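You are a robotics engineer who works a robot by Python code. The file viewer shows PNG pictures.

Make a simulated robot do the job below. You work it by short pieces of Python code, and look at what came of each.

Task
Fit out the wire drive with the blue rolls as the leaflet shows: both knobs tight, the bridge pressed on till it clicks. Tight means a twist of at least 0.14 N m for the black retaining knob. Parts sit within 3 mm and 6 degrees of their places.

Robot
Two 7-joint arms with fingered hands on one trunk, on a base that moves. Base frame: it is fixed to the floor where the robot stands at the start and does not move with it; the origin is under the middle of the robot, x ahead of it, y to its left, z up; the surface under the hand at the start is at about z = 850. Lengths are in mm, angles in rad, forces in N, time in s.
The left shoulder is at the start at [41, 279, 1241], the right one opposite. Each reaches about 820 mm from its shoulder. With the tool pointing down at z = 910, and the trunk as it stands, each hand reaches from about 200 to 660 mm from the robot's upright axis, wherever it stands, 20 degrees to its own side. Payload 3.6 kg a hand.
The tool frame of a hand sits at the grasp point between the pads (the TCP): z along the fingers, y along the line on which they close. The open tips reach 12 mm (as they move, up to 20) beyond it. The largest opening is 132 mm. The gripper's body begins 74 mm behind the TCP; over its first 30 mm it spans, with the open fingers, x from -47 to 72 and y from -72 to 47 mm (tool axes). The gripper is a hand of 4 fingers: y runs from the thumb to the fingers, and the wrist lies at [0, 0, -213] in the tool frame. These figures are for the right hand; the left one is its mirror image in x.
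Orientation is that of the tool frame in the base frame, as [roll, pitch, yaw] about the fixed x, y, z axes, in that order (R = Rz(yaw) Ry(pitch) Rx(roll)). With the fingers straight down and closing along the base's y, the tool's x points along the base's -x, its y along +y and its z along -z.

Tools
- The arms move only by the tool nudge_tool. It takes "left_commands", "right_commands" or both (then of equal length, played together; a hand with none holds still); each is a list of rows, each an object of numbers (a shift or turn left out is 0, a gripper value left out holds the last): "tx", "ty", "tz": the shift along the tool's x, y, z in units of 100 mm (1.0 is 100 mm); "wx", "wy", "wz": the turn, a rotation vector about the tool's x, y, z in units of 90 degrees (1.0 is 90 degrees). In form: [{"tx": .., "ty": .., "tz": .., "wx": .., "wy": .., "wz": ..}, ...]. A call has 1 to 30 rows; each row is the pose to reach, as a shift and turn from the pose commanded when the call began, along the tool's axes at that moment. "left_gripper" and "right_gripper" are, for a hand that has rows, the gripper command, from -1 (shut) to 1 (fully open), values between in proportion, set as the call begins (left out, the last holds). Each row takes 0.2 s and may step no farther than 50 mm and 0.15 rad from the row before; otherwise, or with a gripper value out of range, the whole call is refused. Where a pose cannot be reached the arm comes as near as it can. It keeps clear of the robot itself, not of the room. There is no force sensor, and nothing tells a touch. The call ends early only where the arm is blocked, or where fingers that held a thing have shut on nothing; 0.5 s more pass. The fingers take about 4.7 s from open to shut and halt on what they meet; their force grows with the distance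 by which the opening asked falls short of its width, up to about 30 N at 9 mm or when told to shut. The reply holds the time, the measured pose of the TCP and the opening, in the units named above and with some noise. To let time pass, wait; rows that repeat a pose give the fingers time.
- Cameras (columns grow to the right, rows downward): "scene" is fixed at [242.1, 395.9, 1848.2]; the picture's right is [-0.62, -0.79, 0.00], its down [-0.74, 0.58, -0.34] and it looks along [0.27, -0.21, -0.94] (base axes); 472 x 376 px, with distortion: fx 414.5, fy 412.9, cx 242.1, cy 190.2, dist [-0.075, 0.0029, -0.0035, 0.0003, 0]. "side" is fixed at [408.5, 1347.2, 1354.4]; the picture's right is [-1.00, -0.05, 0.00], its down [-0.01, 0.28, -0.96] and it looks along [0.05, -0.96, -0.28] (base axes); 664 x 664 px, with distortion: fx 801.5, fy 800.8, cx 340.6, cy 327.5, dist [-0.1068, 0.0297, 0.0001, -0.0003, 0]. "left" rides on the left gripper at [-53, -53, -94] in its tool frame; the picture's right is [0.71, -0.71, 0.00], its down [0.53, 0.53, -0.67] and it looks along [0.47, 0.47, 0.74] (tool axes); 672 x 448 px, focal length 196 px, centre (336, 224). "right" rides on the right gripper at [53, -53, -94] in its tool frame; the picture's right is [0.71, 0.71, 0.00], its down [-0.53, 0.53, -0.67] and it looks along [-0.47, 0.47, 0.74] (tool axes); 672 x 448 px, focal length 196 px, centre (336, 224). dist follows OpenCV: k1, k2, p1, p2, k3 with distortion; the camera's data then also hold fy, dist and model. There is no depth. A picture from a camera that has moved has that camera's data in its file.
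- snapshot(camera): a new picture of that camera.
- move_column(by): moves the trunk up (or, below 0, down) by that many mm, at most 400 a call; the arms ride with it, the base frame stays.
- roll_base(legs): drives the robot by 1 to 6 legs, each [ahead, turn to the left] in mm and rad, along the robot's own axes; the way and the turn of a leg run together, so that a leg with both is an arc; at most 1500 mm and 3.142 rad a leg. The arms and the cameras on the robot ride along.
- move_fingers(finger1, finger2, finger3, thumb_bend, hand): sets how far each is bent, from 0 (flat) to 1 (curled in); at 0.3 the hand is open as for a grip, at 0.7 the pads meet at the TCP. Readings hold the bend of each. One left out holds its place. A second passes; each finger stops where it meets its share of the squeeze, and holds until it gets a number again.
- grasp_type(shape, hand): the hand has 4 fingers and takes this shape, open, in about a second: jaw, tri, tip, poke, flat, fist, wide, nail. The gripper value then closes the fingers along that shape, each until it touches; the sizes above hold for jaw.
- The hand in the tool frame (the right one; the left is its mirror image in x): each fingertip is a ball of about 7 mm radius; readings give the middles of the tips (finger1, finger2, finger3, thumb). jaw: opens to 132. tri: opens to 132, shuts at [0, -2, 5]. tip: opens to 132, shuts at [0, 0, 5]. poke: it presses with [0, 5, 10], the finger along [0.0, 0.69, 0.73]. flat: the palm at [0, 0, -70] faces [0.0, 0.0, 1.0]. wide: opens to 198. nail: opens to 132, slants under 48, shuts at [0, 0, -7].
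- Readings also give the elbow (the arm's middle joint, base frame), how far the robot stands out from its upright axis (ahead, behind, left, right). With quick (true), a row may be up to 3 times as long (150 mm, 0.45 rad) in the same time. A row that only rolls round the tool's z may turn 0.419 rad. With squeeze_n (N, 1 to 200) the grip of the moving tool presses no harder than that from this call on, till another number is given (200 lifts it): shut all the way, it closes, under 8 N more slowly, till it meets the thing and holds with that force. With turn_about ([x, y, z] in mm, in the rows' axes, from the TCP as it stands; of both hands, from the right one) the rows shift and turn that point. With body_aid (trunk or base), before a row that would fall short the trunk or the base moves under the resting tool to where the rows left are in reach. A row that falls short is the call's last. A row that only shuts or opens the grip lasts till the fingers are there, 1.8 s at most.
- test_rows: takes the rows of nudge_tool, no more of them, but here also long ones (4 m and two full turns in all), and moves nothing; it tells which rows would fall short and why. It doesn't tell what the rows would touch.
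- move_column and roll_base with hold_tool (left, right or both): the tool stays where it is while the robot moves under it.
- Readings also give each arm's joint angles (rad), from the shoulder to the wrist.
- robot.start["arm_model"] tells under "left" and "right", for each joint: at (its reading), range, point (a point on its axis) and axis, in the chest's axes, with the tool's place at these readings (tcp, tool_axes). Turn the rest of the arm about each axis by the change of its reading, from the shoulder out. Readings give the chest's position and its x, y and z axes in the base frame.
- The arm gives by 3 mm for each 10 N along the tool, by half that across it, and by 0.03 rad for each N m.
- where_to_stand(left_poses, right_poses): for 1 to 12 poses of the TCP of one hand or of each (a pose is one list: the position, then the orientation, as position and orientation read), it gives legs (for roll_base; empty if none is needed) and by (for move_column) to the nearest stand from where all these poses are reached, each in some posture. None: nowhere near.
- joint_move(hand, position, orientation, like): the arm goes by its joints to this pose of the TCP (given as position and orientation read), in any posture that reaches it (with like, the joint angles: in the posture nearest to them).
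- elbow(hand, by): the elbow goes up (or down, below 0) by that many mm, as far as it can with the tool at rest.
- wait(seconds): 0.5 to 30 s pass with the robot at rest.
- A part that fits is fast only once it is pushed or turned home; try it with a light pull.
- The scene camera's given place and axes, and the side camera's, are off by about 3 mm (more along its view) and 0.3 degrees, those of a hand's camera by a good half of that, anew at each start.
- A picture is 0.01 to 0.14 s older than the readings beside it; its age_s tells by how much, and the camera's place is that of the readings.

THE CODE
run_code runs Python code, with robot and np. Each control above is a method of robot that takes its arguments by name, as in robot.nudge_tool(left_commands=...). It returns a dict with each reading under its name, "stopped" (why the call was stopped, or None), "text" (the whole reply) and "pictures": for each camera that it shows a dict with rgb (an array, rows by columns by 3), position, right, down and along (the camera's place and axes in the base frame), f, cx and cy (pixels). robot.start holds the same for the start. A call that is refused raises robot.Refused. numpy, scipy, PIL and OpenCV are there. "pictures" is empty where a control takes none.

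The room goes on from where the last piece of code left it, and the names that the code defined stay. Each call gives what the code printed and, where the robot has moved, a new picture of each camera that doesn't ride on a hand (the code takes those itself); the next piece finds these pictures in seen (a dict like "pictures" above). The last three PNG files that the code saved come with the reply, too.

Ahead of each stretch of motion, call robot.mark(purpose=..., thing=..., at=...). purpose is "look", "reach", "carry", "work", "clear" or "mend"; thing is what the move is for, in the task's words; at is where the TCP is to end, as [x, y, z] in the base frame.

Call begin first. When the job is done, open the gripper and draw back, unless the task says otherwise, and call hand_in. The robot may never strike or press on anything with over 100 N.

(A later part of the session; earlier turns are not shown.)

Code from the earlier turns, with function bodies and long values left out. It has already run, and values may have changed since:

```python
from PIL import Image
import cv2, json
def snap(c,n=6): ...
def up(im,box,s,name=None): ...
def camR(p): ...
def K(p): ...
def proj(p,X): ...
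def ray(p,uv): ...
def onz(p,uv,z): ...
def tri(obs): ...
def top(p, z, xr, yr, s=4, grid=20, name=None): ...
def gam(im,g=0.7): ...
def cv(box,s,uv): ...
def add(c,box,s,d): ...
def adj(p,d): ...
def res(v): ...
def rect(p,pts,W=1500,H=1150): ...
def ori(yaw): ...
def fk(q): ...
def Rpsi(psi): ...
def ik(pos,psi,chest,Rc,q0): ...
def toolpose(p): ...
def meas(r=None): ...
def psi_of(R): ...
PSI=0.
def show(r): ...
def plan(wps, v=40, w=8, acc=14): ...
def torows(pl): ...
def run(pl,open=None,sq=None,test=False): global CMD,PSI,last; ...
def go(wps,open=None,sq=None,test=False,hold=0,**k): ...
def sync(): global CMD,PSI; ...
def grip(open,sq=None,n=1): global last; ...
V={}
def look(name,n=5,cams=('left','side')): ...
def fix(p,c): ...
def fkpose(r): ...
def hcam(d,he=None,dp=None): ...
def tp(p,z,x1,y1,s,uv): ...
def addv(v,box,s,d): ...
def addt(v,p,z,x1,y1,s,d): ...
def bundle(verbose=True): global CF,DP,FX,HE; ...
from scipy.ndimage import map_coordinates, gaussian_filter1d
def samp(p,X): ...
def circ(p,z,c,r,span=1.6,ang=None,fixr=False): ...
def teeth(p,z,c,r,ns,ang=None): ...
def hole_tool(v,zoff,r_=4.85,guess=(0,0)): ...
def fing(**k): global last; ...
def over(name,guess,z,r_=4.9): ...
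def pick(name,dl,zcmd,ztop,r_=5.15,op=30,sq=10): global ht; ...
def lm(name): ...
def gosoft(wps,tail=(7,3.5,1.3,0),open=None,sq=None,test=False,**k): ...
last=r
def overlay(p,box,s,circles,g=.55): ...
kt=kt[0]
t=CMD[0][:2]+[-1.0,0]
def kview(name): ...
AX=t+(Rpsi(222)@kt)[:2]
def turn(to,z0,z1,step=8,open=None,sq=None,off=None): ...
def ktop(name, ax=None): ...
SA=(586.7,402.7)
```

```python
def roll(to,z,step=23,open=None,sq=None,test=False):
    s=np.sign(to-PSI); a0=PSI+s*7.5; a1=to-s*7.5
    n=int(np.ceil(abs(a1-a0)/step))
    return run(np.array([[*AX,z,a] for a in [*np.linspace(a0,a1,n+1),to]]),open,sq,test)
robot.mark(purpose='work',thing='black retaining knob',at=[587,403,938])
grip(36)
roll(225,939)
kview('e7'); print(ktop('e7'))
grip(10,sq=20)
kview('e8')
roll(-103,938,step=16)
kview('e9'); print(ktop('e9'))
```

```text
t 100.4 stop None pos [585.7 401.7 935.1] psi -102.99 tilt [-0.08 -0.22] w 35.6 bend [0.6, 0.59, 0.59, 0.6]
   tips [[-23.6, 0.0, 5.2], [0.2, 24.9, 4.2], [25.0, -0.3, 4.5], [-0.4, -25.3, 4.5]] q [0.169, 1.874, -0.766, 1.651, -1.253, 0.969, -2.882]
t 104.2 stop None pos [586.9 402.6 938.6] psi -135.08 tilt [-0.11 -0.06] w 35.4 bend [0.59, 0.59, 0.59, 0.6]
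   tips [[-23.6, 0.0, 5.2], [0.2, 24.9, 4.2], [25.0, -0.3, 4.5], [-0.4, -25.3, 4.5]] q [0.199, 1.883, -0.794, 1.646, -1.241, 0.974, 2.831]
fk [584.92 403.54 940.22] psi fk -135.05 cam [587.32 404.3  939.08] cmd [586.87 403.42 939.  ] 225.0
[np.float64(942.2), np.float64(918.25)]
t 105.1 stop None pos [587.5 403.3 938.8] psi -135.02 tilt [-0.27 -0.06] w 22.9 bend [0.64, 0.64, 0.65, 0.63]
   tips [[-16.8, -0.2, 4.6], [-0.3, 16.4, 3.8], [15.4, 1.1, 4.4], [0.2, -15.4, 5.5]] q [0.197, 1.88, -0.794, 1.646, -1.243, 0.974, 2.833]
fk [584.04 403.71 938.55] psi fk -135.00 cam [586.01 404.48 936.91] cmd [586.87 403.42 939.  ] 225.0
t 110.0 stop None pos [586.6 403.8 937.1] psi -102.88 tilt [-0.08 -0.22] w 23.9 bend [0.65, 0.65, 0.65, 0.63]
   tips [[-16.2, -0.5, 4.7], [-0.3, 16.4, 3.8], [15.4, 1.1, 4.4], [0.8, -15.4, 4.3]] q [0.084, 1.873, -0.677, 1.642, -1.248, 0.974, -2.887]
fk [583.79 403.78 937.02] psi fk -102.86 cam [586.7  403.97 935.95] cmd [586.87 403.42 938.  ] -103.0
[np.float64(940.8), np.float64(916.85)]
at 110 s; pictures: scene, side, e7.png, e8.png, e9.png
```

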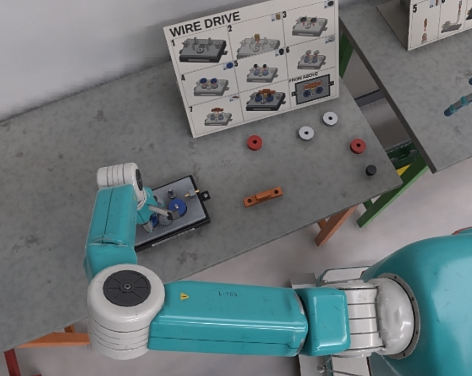

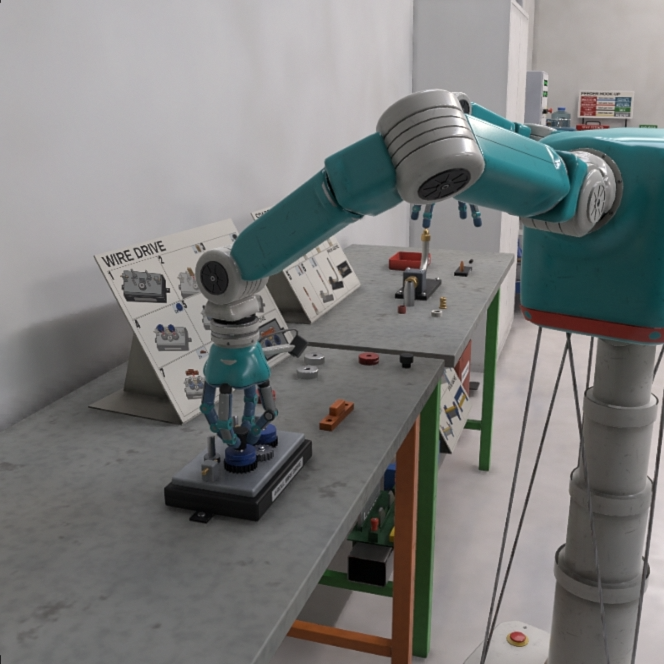

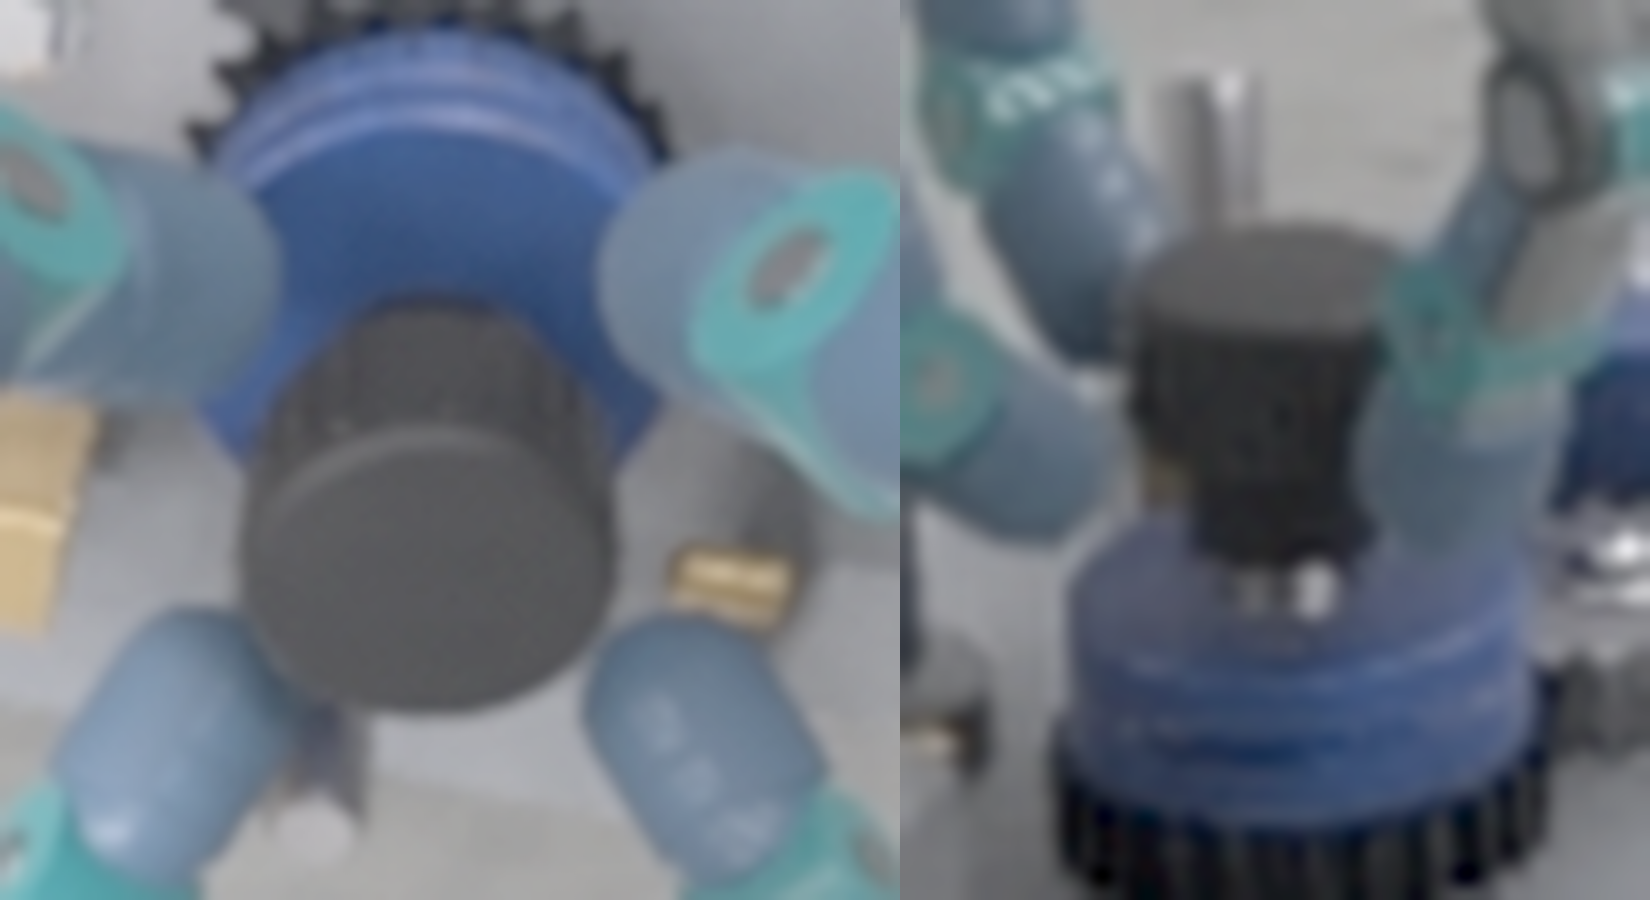

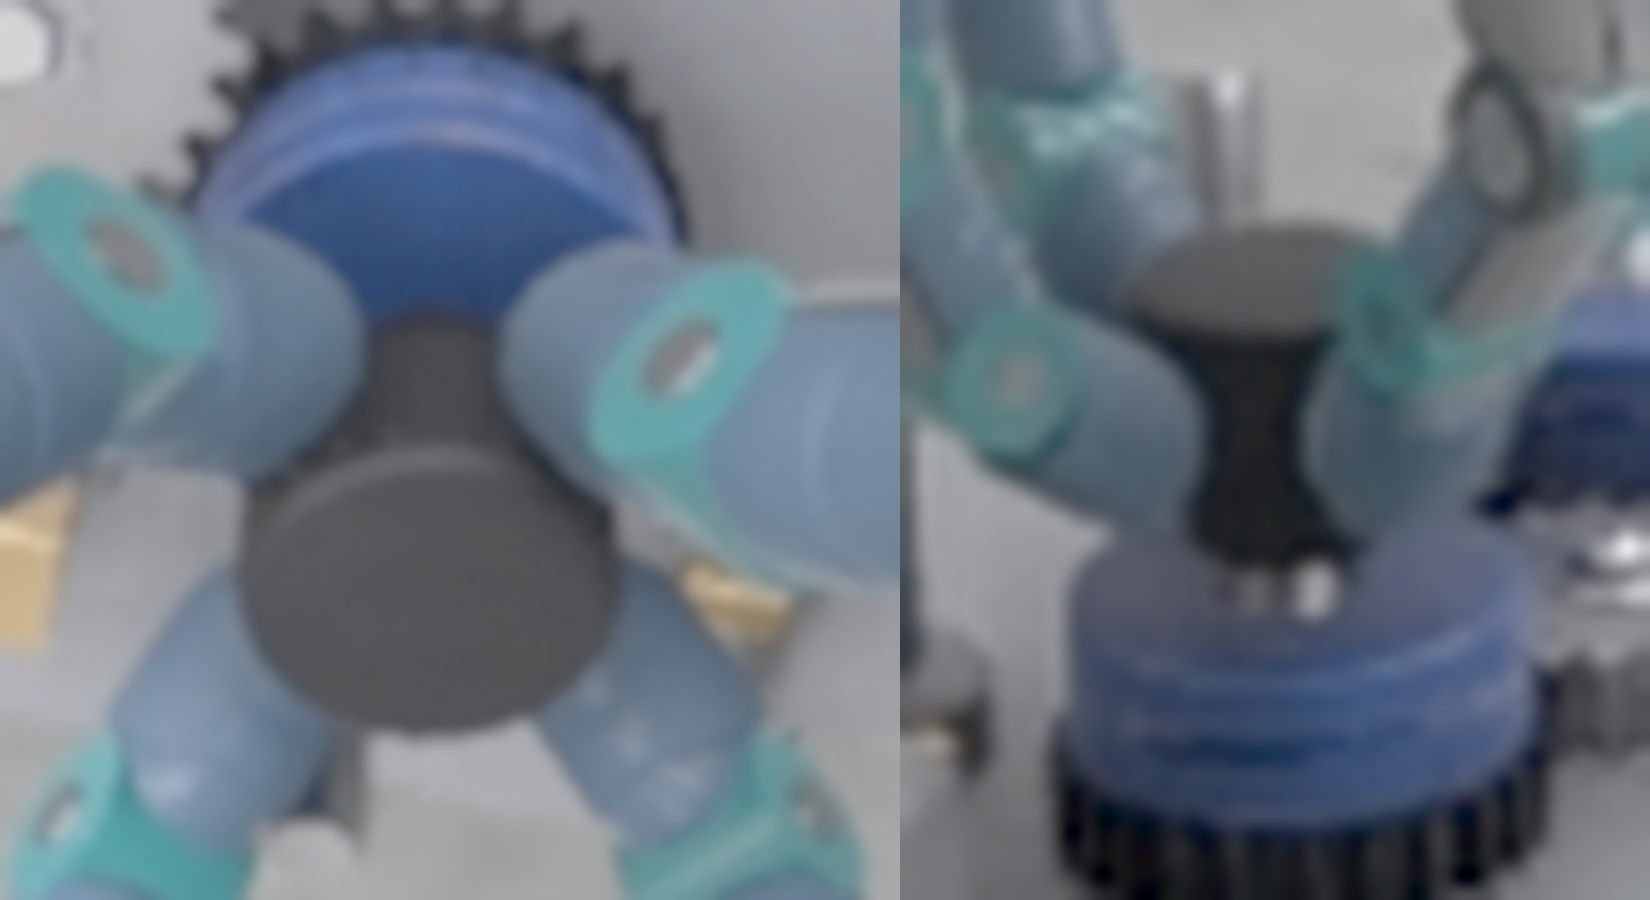

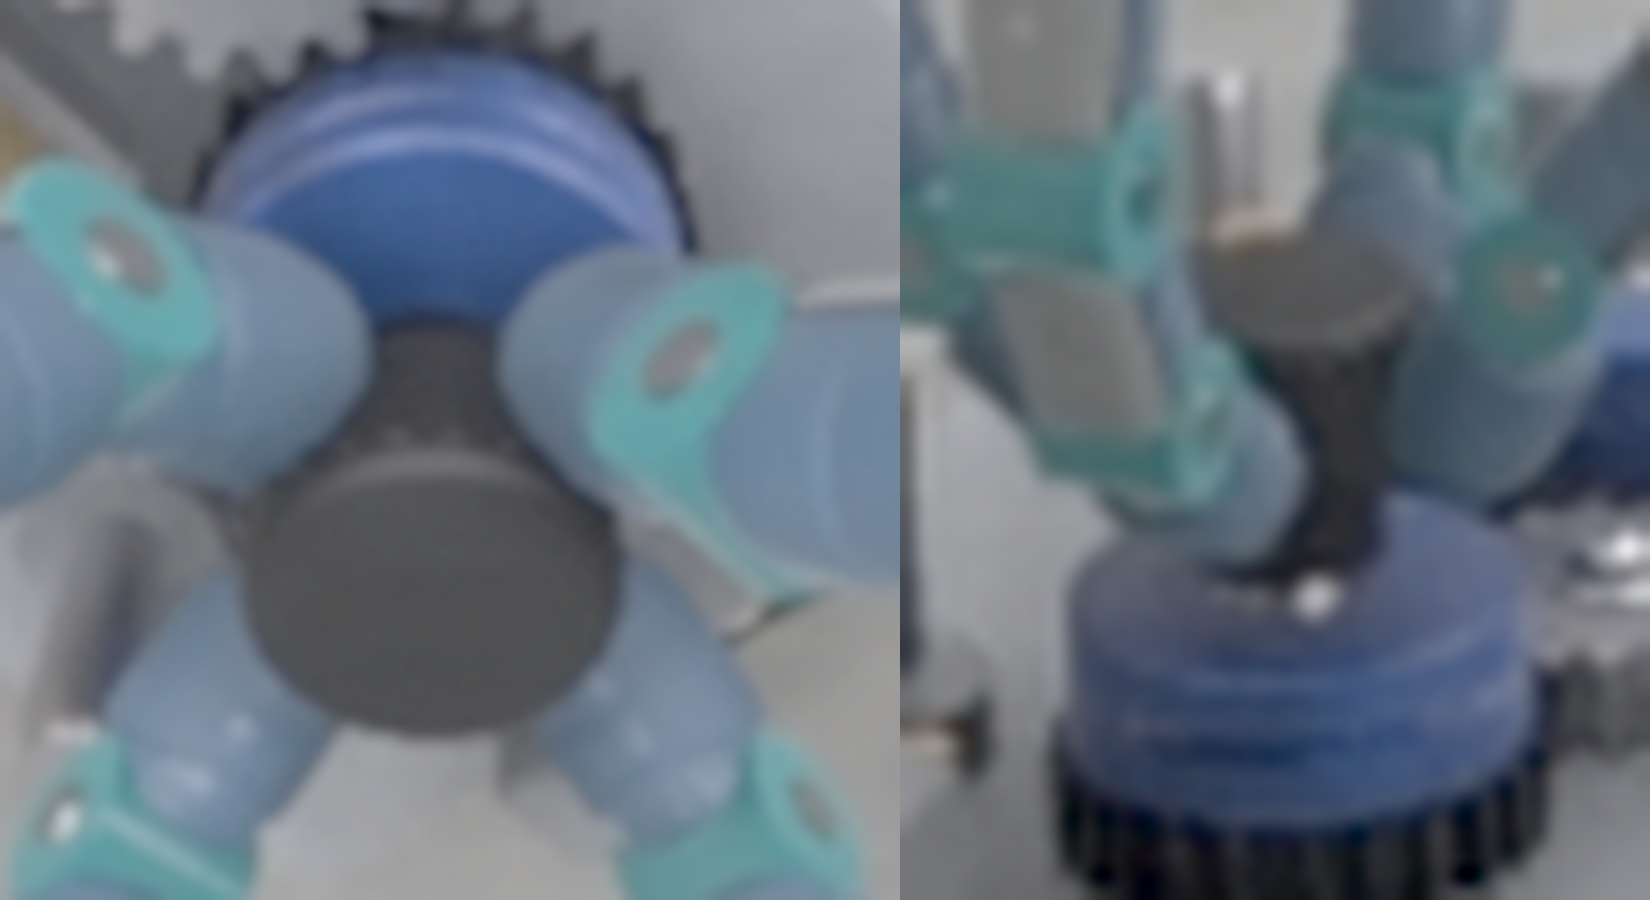

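```python
def stroke(name,z,a0,a1,sq=20):
    grip(36); roll(a0,z); kview(name+'o'); h=ktop(name+'o'); print('before',h)
    grip(10,sq=sq); roll(a1,z-1.5,step=18); kview(name); h2=ktop(name); print('after',h2); return h,h2
h,h2=stroke('e10',939,225,-103)
if h[0]-h2[0]>1.0: h,h2=stroke('e11',938.7,225,-103)
```

```text
t 111.5 stop None pos [587.2 402.8 937.2] psi -102.82 tilt [ 0.03 -0.3 ] w 36.1 bend [0.6, 0.6, 0.59, 0.59]
   tips [[-23.1, 0.0, 5.6], [-0.2, 23.8, 5.1], [24.0, -0.1, 5.8], [-0.3, -24.2, 4.8]] q [0.086, 1.871, -0.675, 1.641, -1.25, 0.976, -2.885]
t 115.2 stop None pos [587.8 401.4 937.9] psi -135.19 tilt [-0.1   0.02] w 36.1 bend [0.6, 0.6, 0.59, 0.59]
   tips [[-23.1, 0.0, 5.6], [-0.2, 23.8, 5.1], [24.0, -0.1, 5.8], [-0.3, -24.2, 4.8]] q [0.147, 1.874, -0.733, 1.642, -1.251, 0.983, 2.836]
fk [585.29 402.53 939.37] psi fk -135.16 cam [588.5  402.98 938.27] cmd [586.87 403.42 939.  ] 225.0
before [np.float64(941.1), np.float64(916.85)]
t 117.1 stop None pos [587.8 403.  937.8] psi -135.08 tilt [-0.35  0.11] w 25.4 bend [0.64, 0.65, 0.65, 0.63]
   tips [[-16.2, -0.2, 4.0], [-0.5, 15.5, 3.5], [15.9, -0.4, 4.3], [0.5, -16.8, 4.9]] q [0.148, 1.871, -0.733, 1.641, -1.255, 0.988, 2.84]
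t 121.6 stop None pos [586.3 403.  934.8] psi -103.05 tilt [-0.24  0.12] w 26.0 bend [0.65, 0.65, 0.65, 0.62]
   tips [[-16.2, -0.2, 4.0], [0.0, 16.1, 3.3], [15.9, -0.4, 4.3], [0.5, -16.8, 4.9]] q [0.04, 1.861, -0.616, 1.637, -1.271, 0.997, -2.875]
fk [587.17 405.22 937.73] psi fk -102.99 cam [587.15 403.12 935.04] cmd [586.87 403.42 937.5 ] -103.0
after [np.float64(939.45), np.float64(915.75)]
t 123.7 stop None pos [586.8 402.2 936.2] psi -102.94 tilt [-0.13  0.09] w 36.3 bend [0.59, 0.59, 0.59, 0.59]
   tips [[-24.2, 0.2, 4.7], [0.2, 23.7, 5.6], [23.7, -0.6, 4.8], [-0.2, -25.0, 4.4]] q [0.04, 1.862, -0.614, 1.639, -1.269, 0.997, -2.875]
t 127.3 stop None pos [587.  401.8 937.9] psi -135.02 tilt [-0.31  0.06] w 36.3 bend [0.59, 0.59, 0.59, 0.59]
   tips [[-24.2, 0.2, 4.7], [0.2, 23.7, 5.6], [23.7, -0.6, 4.8], [-0.2, -25.0, 4.4]] q [0.117, 1.871, -0.7, 1.639, -1.255, 0.988, 2.84]
fk [586.43 403.79 941.03] psi fk -135.00 cam [586.12 402.69 936.86] cmd [586.87 403.42 938.7 ] 225.0
before [np.float64(939.7), np.float64(915.75)]
t 128.8 stop None pos [586.8 402.3 935.3] psi -135.31 tilt [-0.39  0.07] w 22.9 bend [0.65, 0.65, 0.65, 0.63]
   tips [[-16.2, 0.0, 5.1], [-0.2, 15.8, 3.9], [16.3, 0.0, 4.4], [-0.1, -16.5, 3.2]] q [0.115, 1.869, -0.702, 1.639, -1.255, 0.99, 2.836]
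t 133.3 stop None pos [587.2 402.1 933.9] psi -103.28 tilt [-0.3   0.13] w 23.1 bend [0.65, 0.65, 0.65, 0.63]
   tips [[-16.0, 0.3, 3.9], [-0.2, 15.8, 3.9], [16.3, 0.0, 4.4], [-0.1, -16.5, 3.2]] q [0.01, 1.855, -0.583, 1.634, -1.272, 1.0, -2.882]
fk [585.38 404.11 937.93] psi fk -103.31 cam [587.41 402.94 934.35] cmd [586.87 403.42 937.2 ] -103.0
after [np.float64(938.4), np.float64(914.25)]
at 133 s; pictures: scene, side, e10.png, e11o.png, e11.png
```

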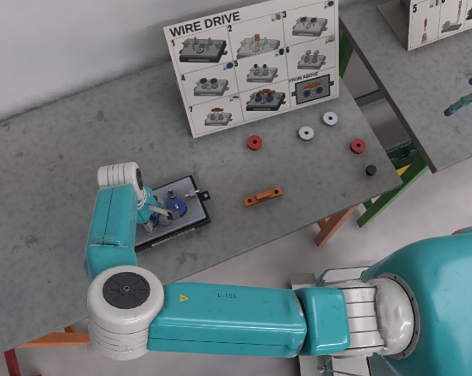

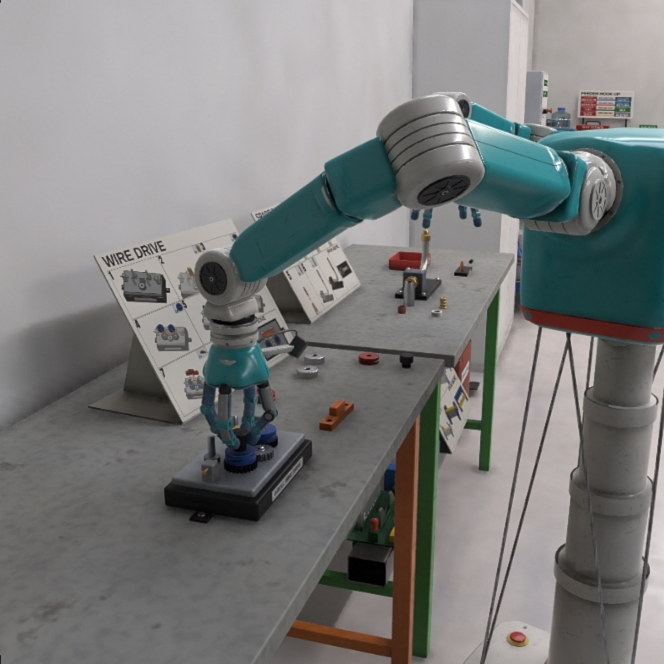

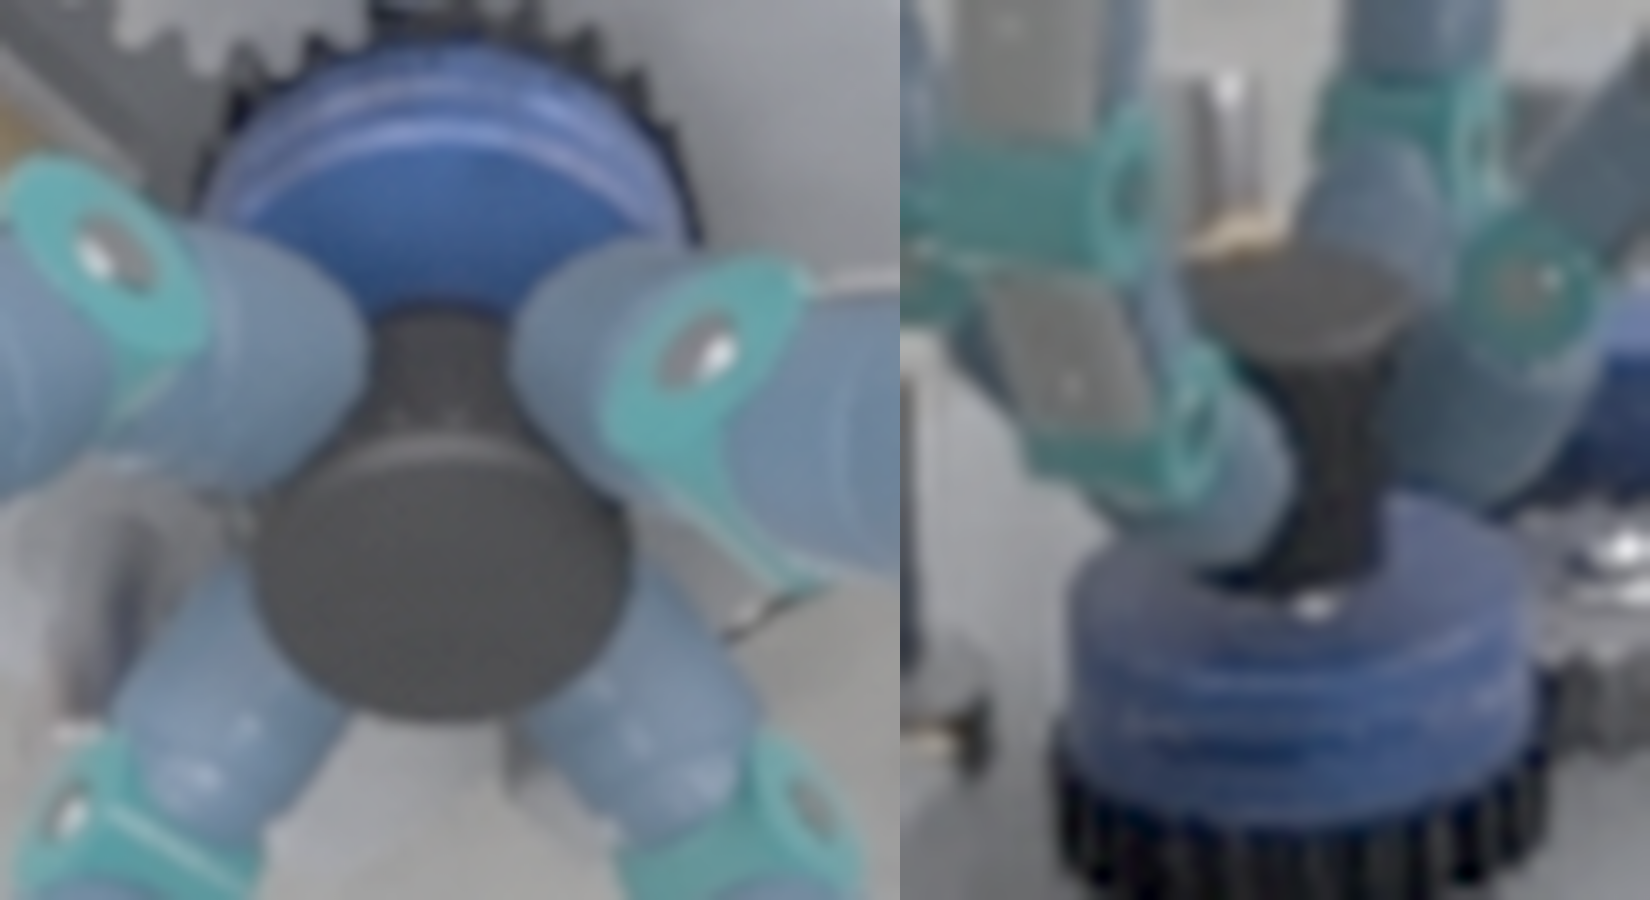

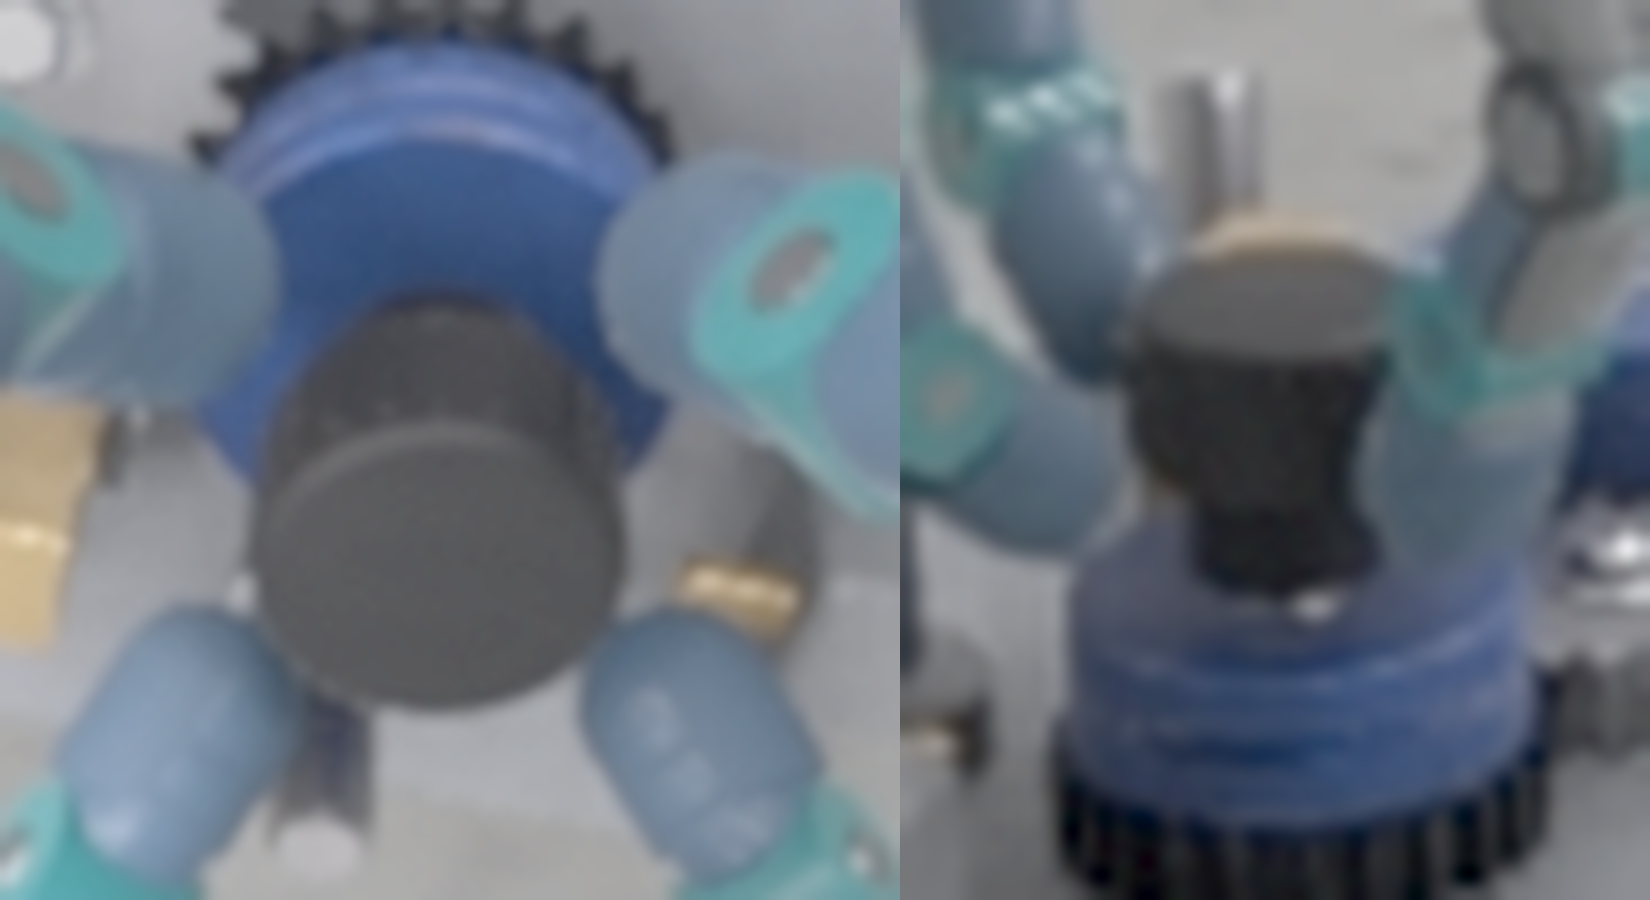

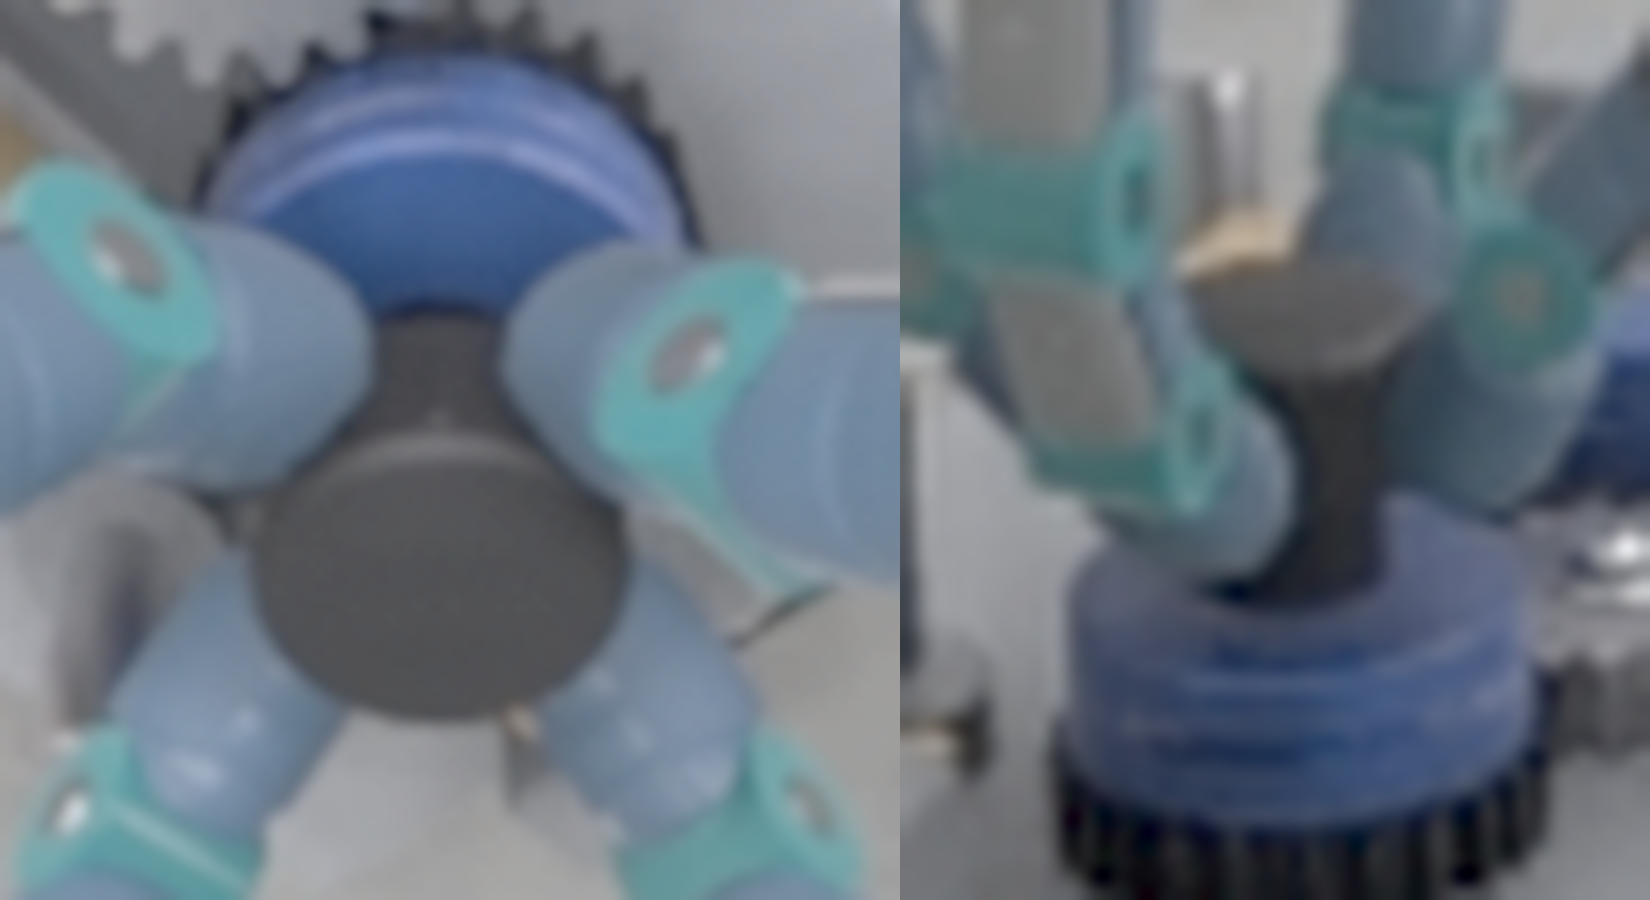

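```python
def lag():
    a=(psi_of(meas()[1])-PSI+180)%360-180; b=(psi_of(fkpose(last)[1])-PSI+180)%360-180
    print('   lag read %.2f fk %.2f'%(a,b)); return (a+b)/2
def ribs(n=16):
    p=snap('left',n); im=p['rgb'][183:202,322:348].astype(float).mean(-1)
    m=np.median(im[5:13,9:17]); o=np.clip((im-m)*14+128,0,255).astype(np.uint8)
    return cv2.resize(o,None,fx=14,fy=14,interpolation=cv2.INTER_CUBIC)
grip(36); roll(225,939.5); lag(); kview('e12o'); print(ktop('e12o'))
grip(10,sq=22); lag(); RB=[ribs()]
for a in (115,75,40):
    roll(a,938.3,step=14); l=lag(); RB.append(ribs()); kview('e12'); print(ktop('e12'))
    if l>0.2: break
Image.fromarray(np.vstack(RB)).save('ribs.png')
```

```text
t 134.9 stop None pos [586.4 401.5 935.5] psi -103.05 tilt [-0.16  0.21] w 36.0 bend [0.59, 0.59, 0.59, 0.59]
   tips [[-25.1, -0.3, 5.2], [-0.1, 24.2, 5.3], [23.9, 0.4, 5.3], [-0.1, -24.5, 5.0]] q [0.01, 1.855, -0.581, 1.635, -1.272, 1.0, -2.875]
t 138.6 stop None pos [587.4 402.3 938.2] psi -135.08 tilt [-0.27  0.02] w 36.0 bend [0.59, 0.59, 0.59, 0.59]
   tips [[-25.1, -0.3, 5.2], [-0.1, 24.2, 5.3], [23.9, 0.4, 5.3], [-0.1, -24.5, 5.0]] q [0.096, 1.873, -0.679, 1.641, -1.253, 0.986, 2.84]
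   lag read -0.08 fk -0.01
fk [586.16 403.56 941.48] psi fk -135.01 cam [586.66 402.81 937.75] cmd [586.87 403.42 939.5 ] 225.0
[np.float64(938.75), np.float64(914.25)]
t 140.1 stop None pos [587.1 401.9 937.7] psi -135.31 tilt [-0.27 -0.06] w 24.9 bend [0.65, 0.65, 0.65, 0.63]
   tips [[-15.4, -0.1, 4.6], [0.3, 15.8, 4.7], [16.4, 0.0, 4.6], [-0.4, -16.7, 3.9]] q [0.096, 1.869, -0.679, 1.641, -1.255, 0.988, 2.836]
   lag read -0.31 fk -0.33
t 142.3 stop None pos [586.7 401.8 937.4] psi 114.74 tilt [-0.42 -0.13] w 25.1 bend [0.65, 0.65, 0.65, 0.63]
   tips [[-15.4, -0.1, 4.6], [0.3, 15.8, 4.7], [16.4, 0.0, 4.6], [0.0, -16.3, 3.9]] q [0.063, 1.868, -0.646, 1.639, -1.255, 0.991, 0.916]
   lag read -0.26 fk -0.24
fk [586.6  402.12 937.6 ] psi fk 114.76 cam [587.55 402.34 935.84] cmd [586.87 403.42 938.3 ] 115.0
[np.float64(938.3), np.float64(914.0)]
t 143.6 stop None pos [586.7 401.3 937.8] psi 75.95 tilt [-0.34 -0.03] w 24.8 bend [0.64, 0.65, 0.65, 0.63]
   tips [[-16.7, -0.8, 4.4], [0.2, 16.6, 3.9], [15.7, 0.1, 4.2], [-0.5, -15.9, 3.7]] q [0.056, 1.864, -0.632, 1.637, -1.262, 0.997, 0.243]
   lag read 0.95 fk 0.94
fk [587.59 401.41 938.25] psi fk 75.94 cam [587.36 402.8  935.66] cmd [586.87 403.42 938.3 ] 75.0
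[np.float64(938.3), np.float64(913.95)]
at 144 s; pictures: scene, side, e12o.png, e12.png, ribs.png
```

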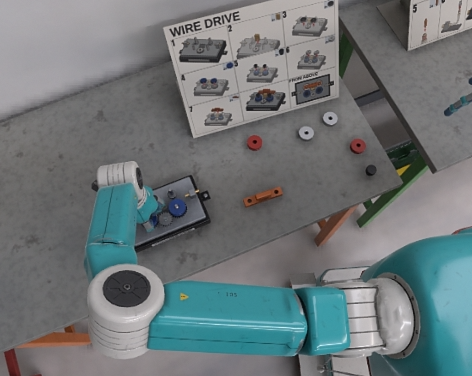

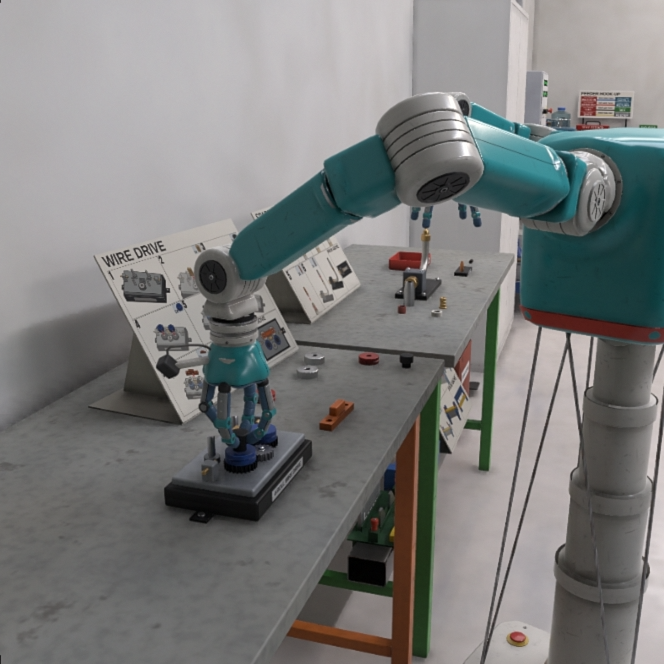

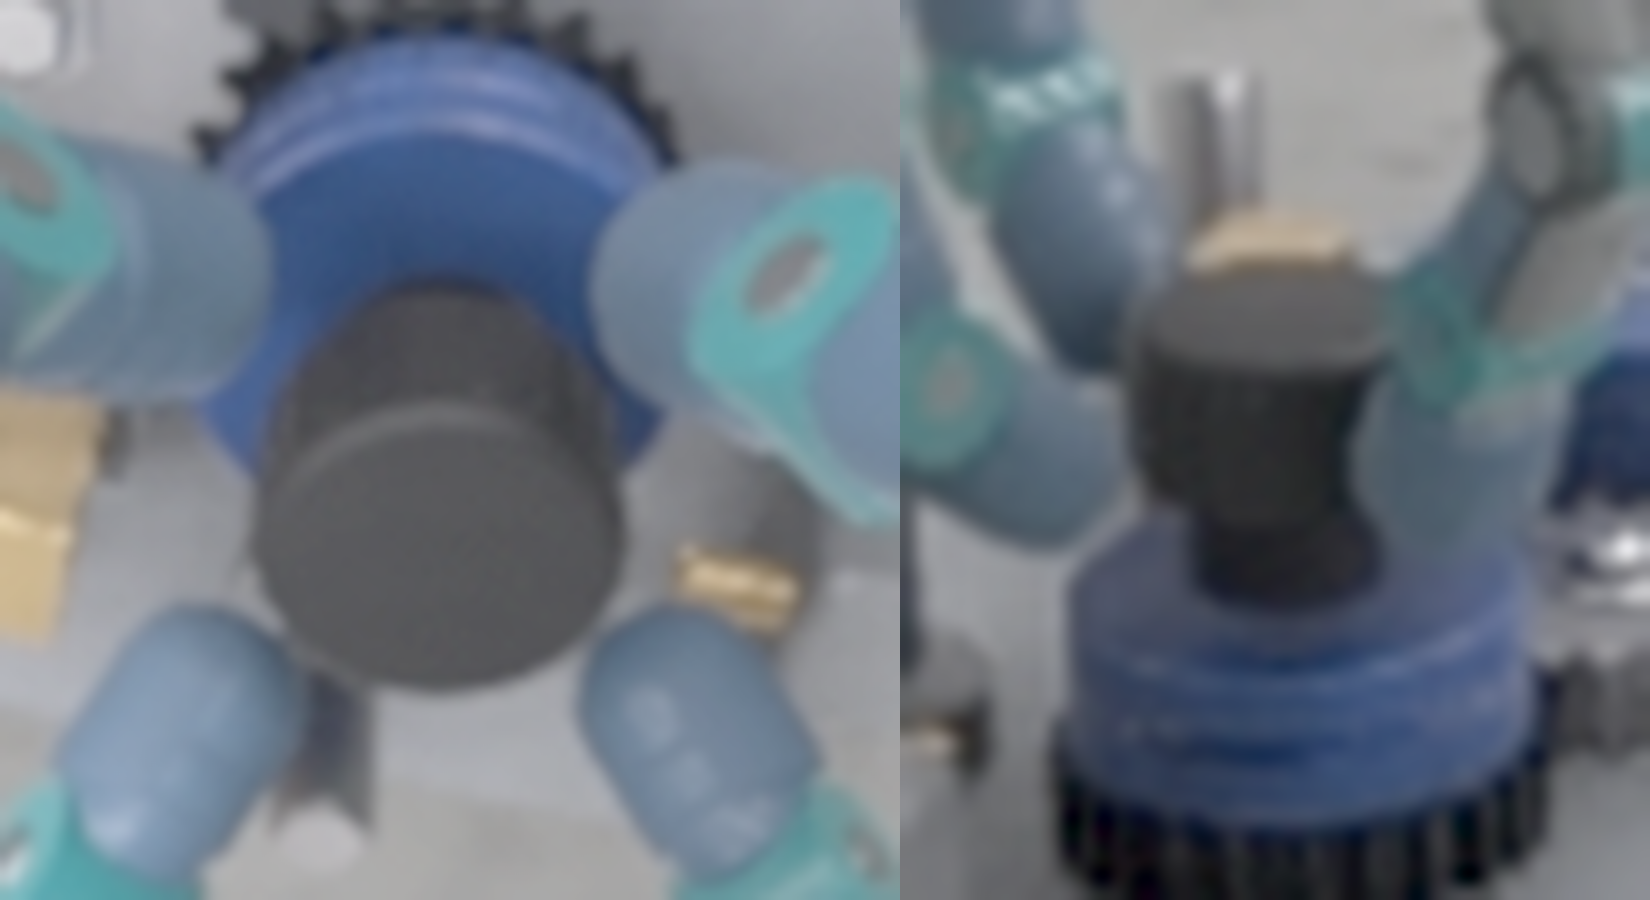

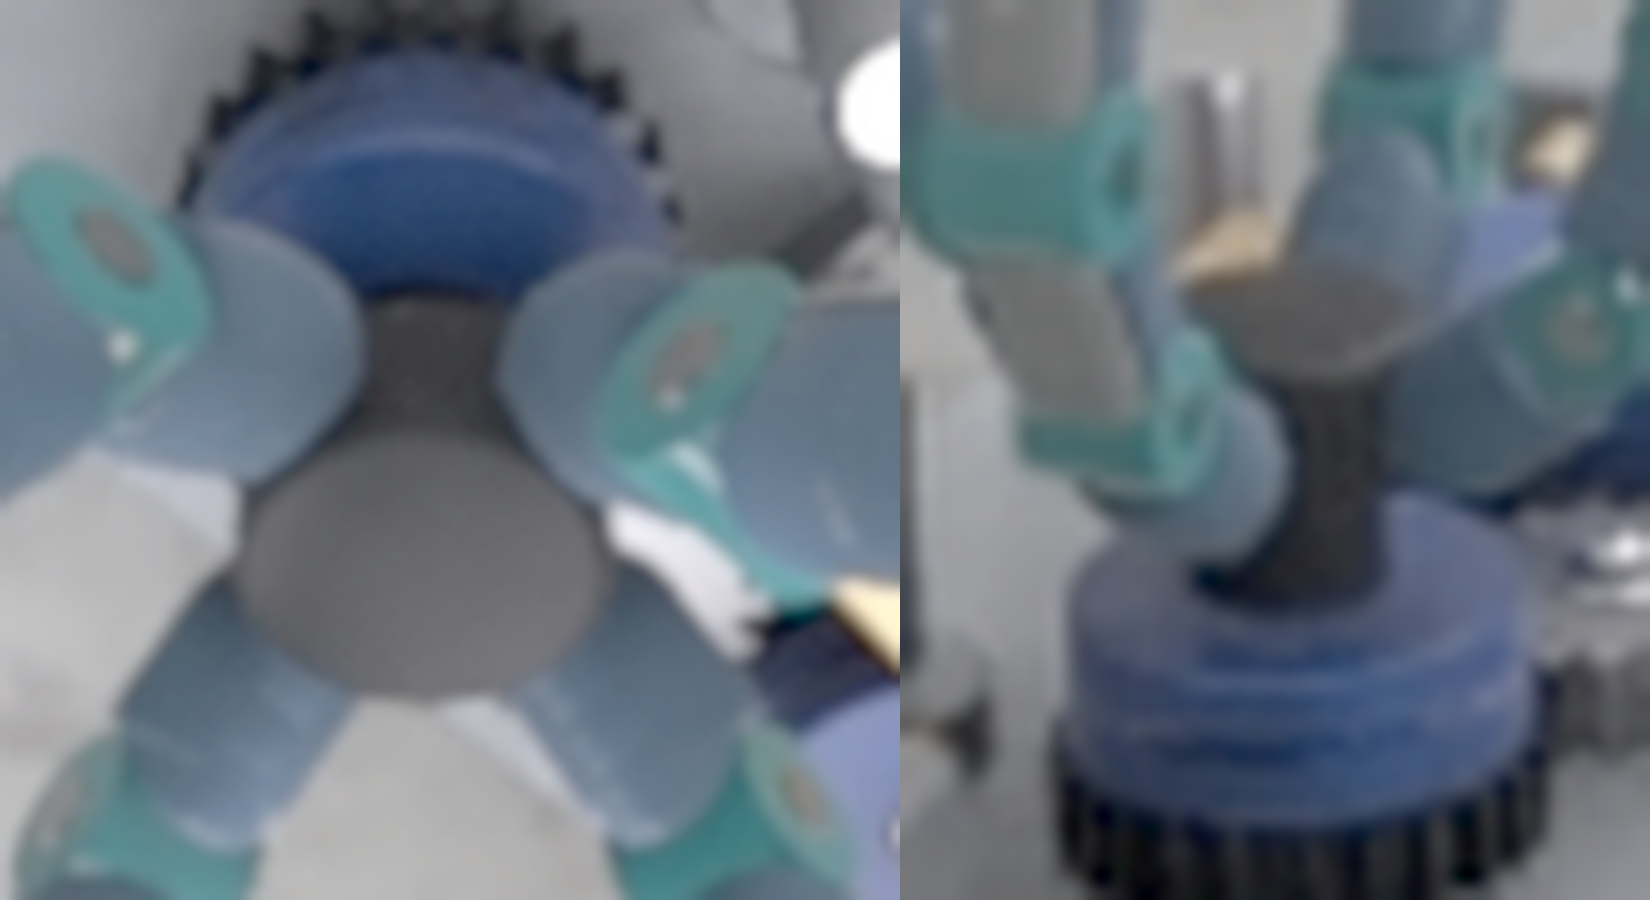

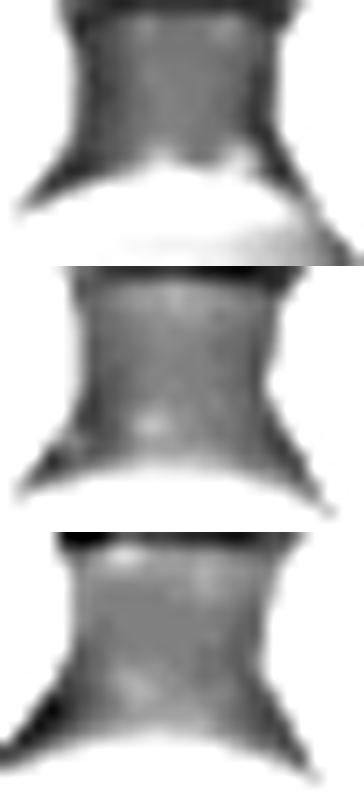

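```python
robot.mark(purpose='clear',thing='black retaining knob',at=[587,403,975])
grip(40); lag()
w=[(*AX,990,75),(355.7,-118.2,945,120),(355.7,-118.2,903,120)]
go(w,test=True)
go(w[:2]+[(355.7,-118.2,873,120)],test=True)
```

```text
t 145.4 stop None pos [587.3 402.9 938.9] psi 74.86 tilt [-0.2   0.05] w 40.1 bend [0.58, 0.58, 0.58, 0.58]
   tips [[-27.0, 0.1, 6.4], [0.3, 27.4, 5.0], [26.7, -0.2, 6.1], [-0.2, -25.9, 4.4]] q [0.054, 1.866, -0.632, 1.637, -1.258, 0.997, 0.223]
   lag read -0.14 fk -0.04
20 every row is in reach
left fingertips at the last pose, as now bent (base frame): [[342.0, -96.0, 896.0], [332.0, -133.0, 897.0], [369.0, -143.0, 896.0], [378.0, -106.0, 897.0]]
21 every row is in reach
left fingertips at the last pose, as now bent (base frame): [[342.0, -96.0, 866.0], [332.0, -133.0, 867.0], [369.0, -143.0, 866.0], [378.0, -106.0, 867.0]]
at 145 s; pictures: scene, side
```

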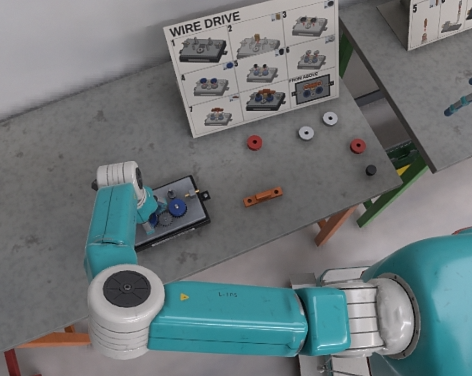

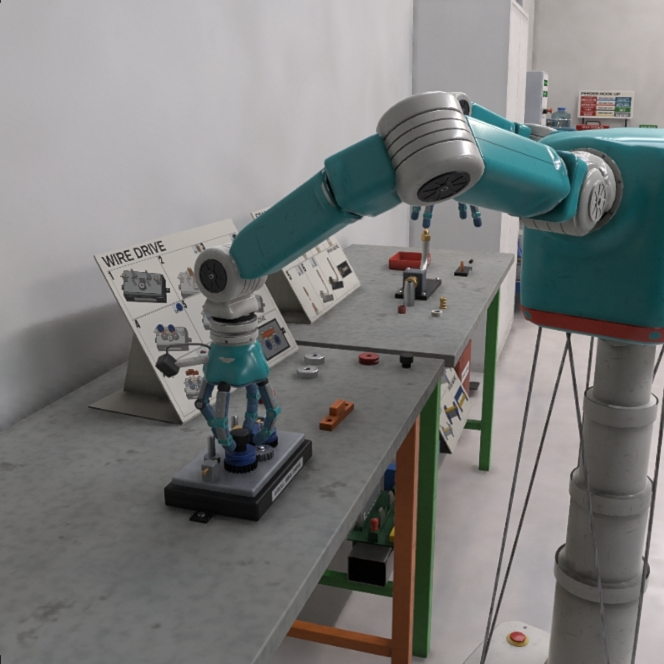

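```python
robot.mark(purpose='reach',thing='black retaining knob',at=[356,-119,873])
gosoft(w,tail=(5,1.5,0))
dl=over('f0',FX['knob2'],874,12.6)
up(gam(V['f0']['side']['rgb']),(190,405,365,495),8,'c.png'); print(ktop('f0'))
```

```text
t 150.1 stop None pos [ 355.4 -120.5  901.3] psi 119.95 tilt [-0.11  0.27] w 40.1 bend [0.58, 0.58, 0.58, 0.58]
   tips [[-27.0, 0.1, 6.4], [0.3, 27.4, 5.0], [26.7, -0.2, 6.1], [-0.2, -25.9, 4.4]] q [1.026, 0.489, -1.117, 1.773, -2.012, 1.67, 2.496]
part (array([ 355.88, -119.65]), np.float64(12.71), 0.14) delta [0.48 0.85] fk [ 355.29 -120.43  902.14] cam [ 355.47 -119.16  899.43]
[np.float64(937.85), np.float64(913.95)]
at 150 s; pictures: scene, side, a.png, b.png, c.png
```

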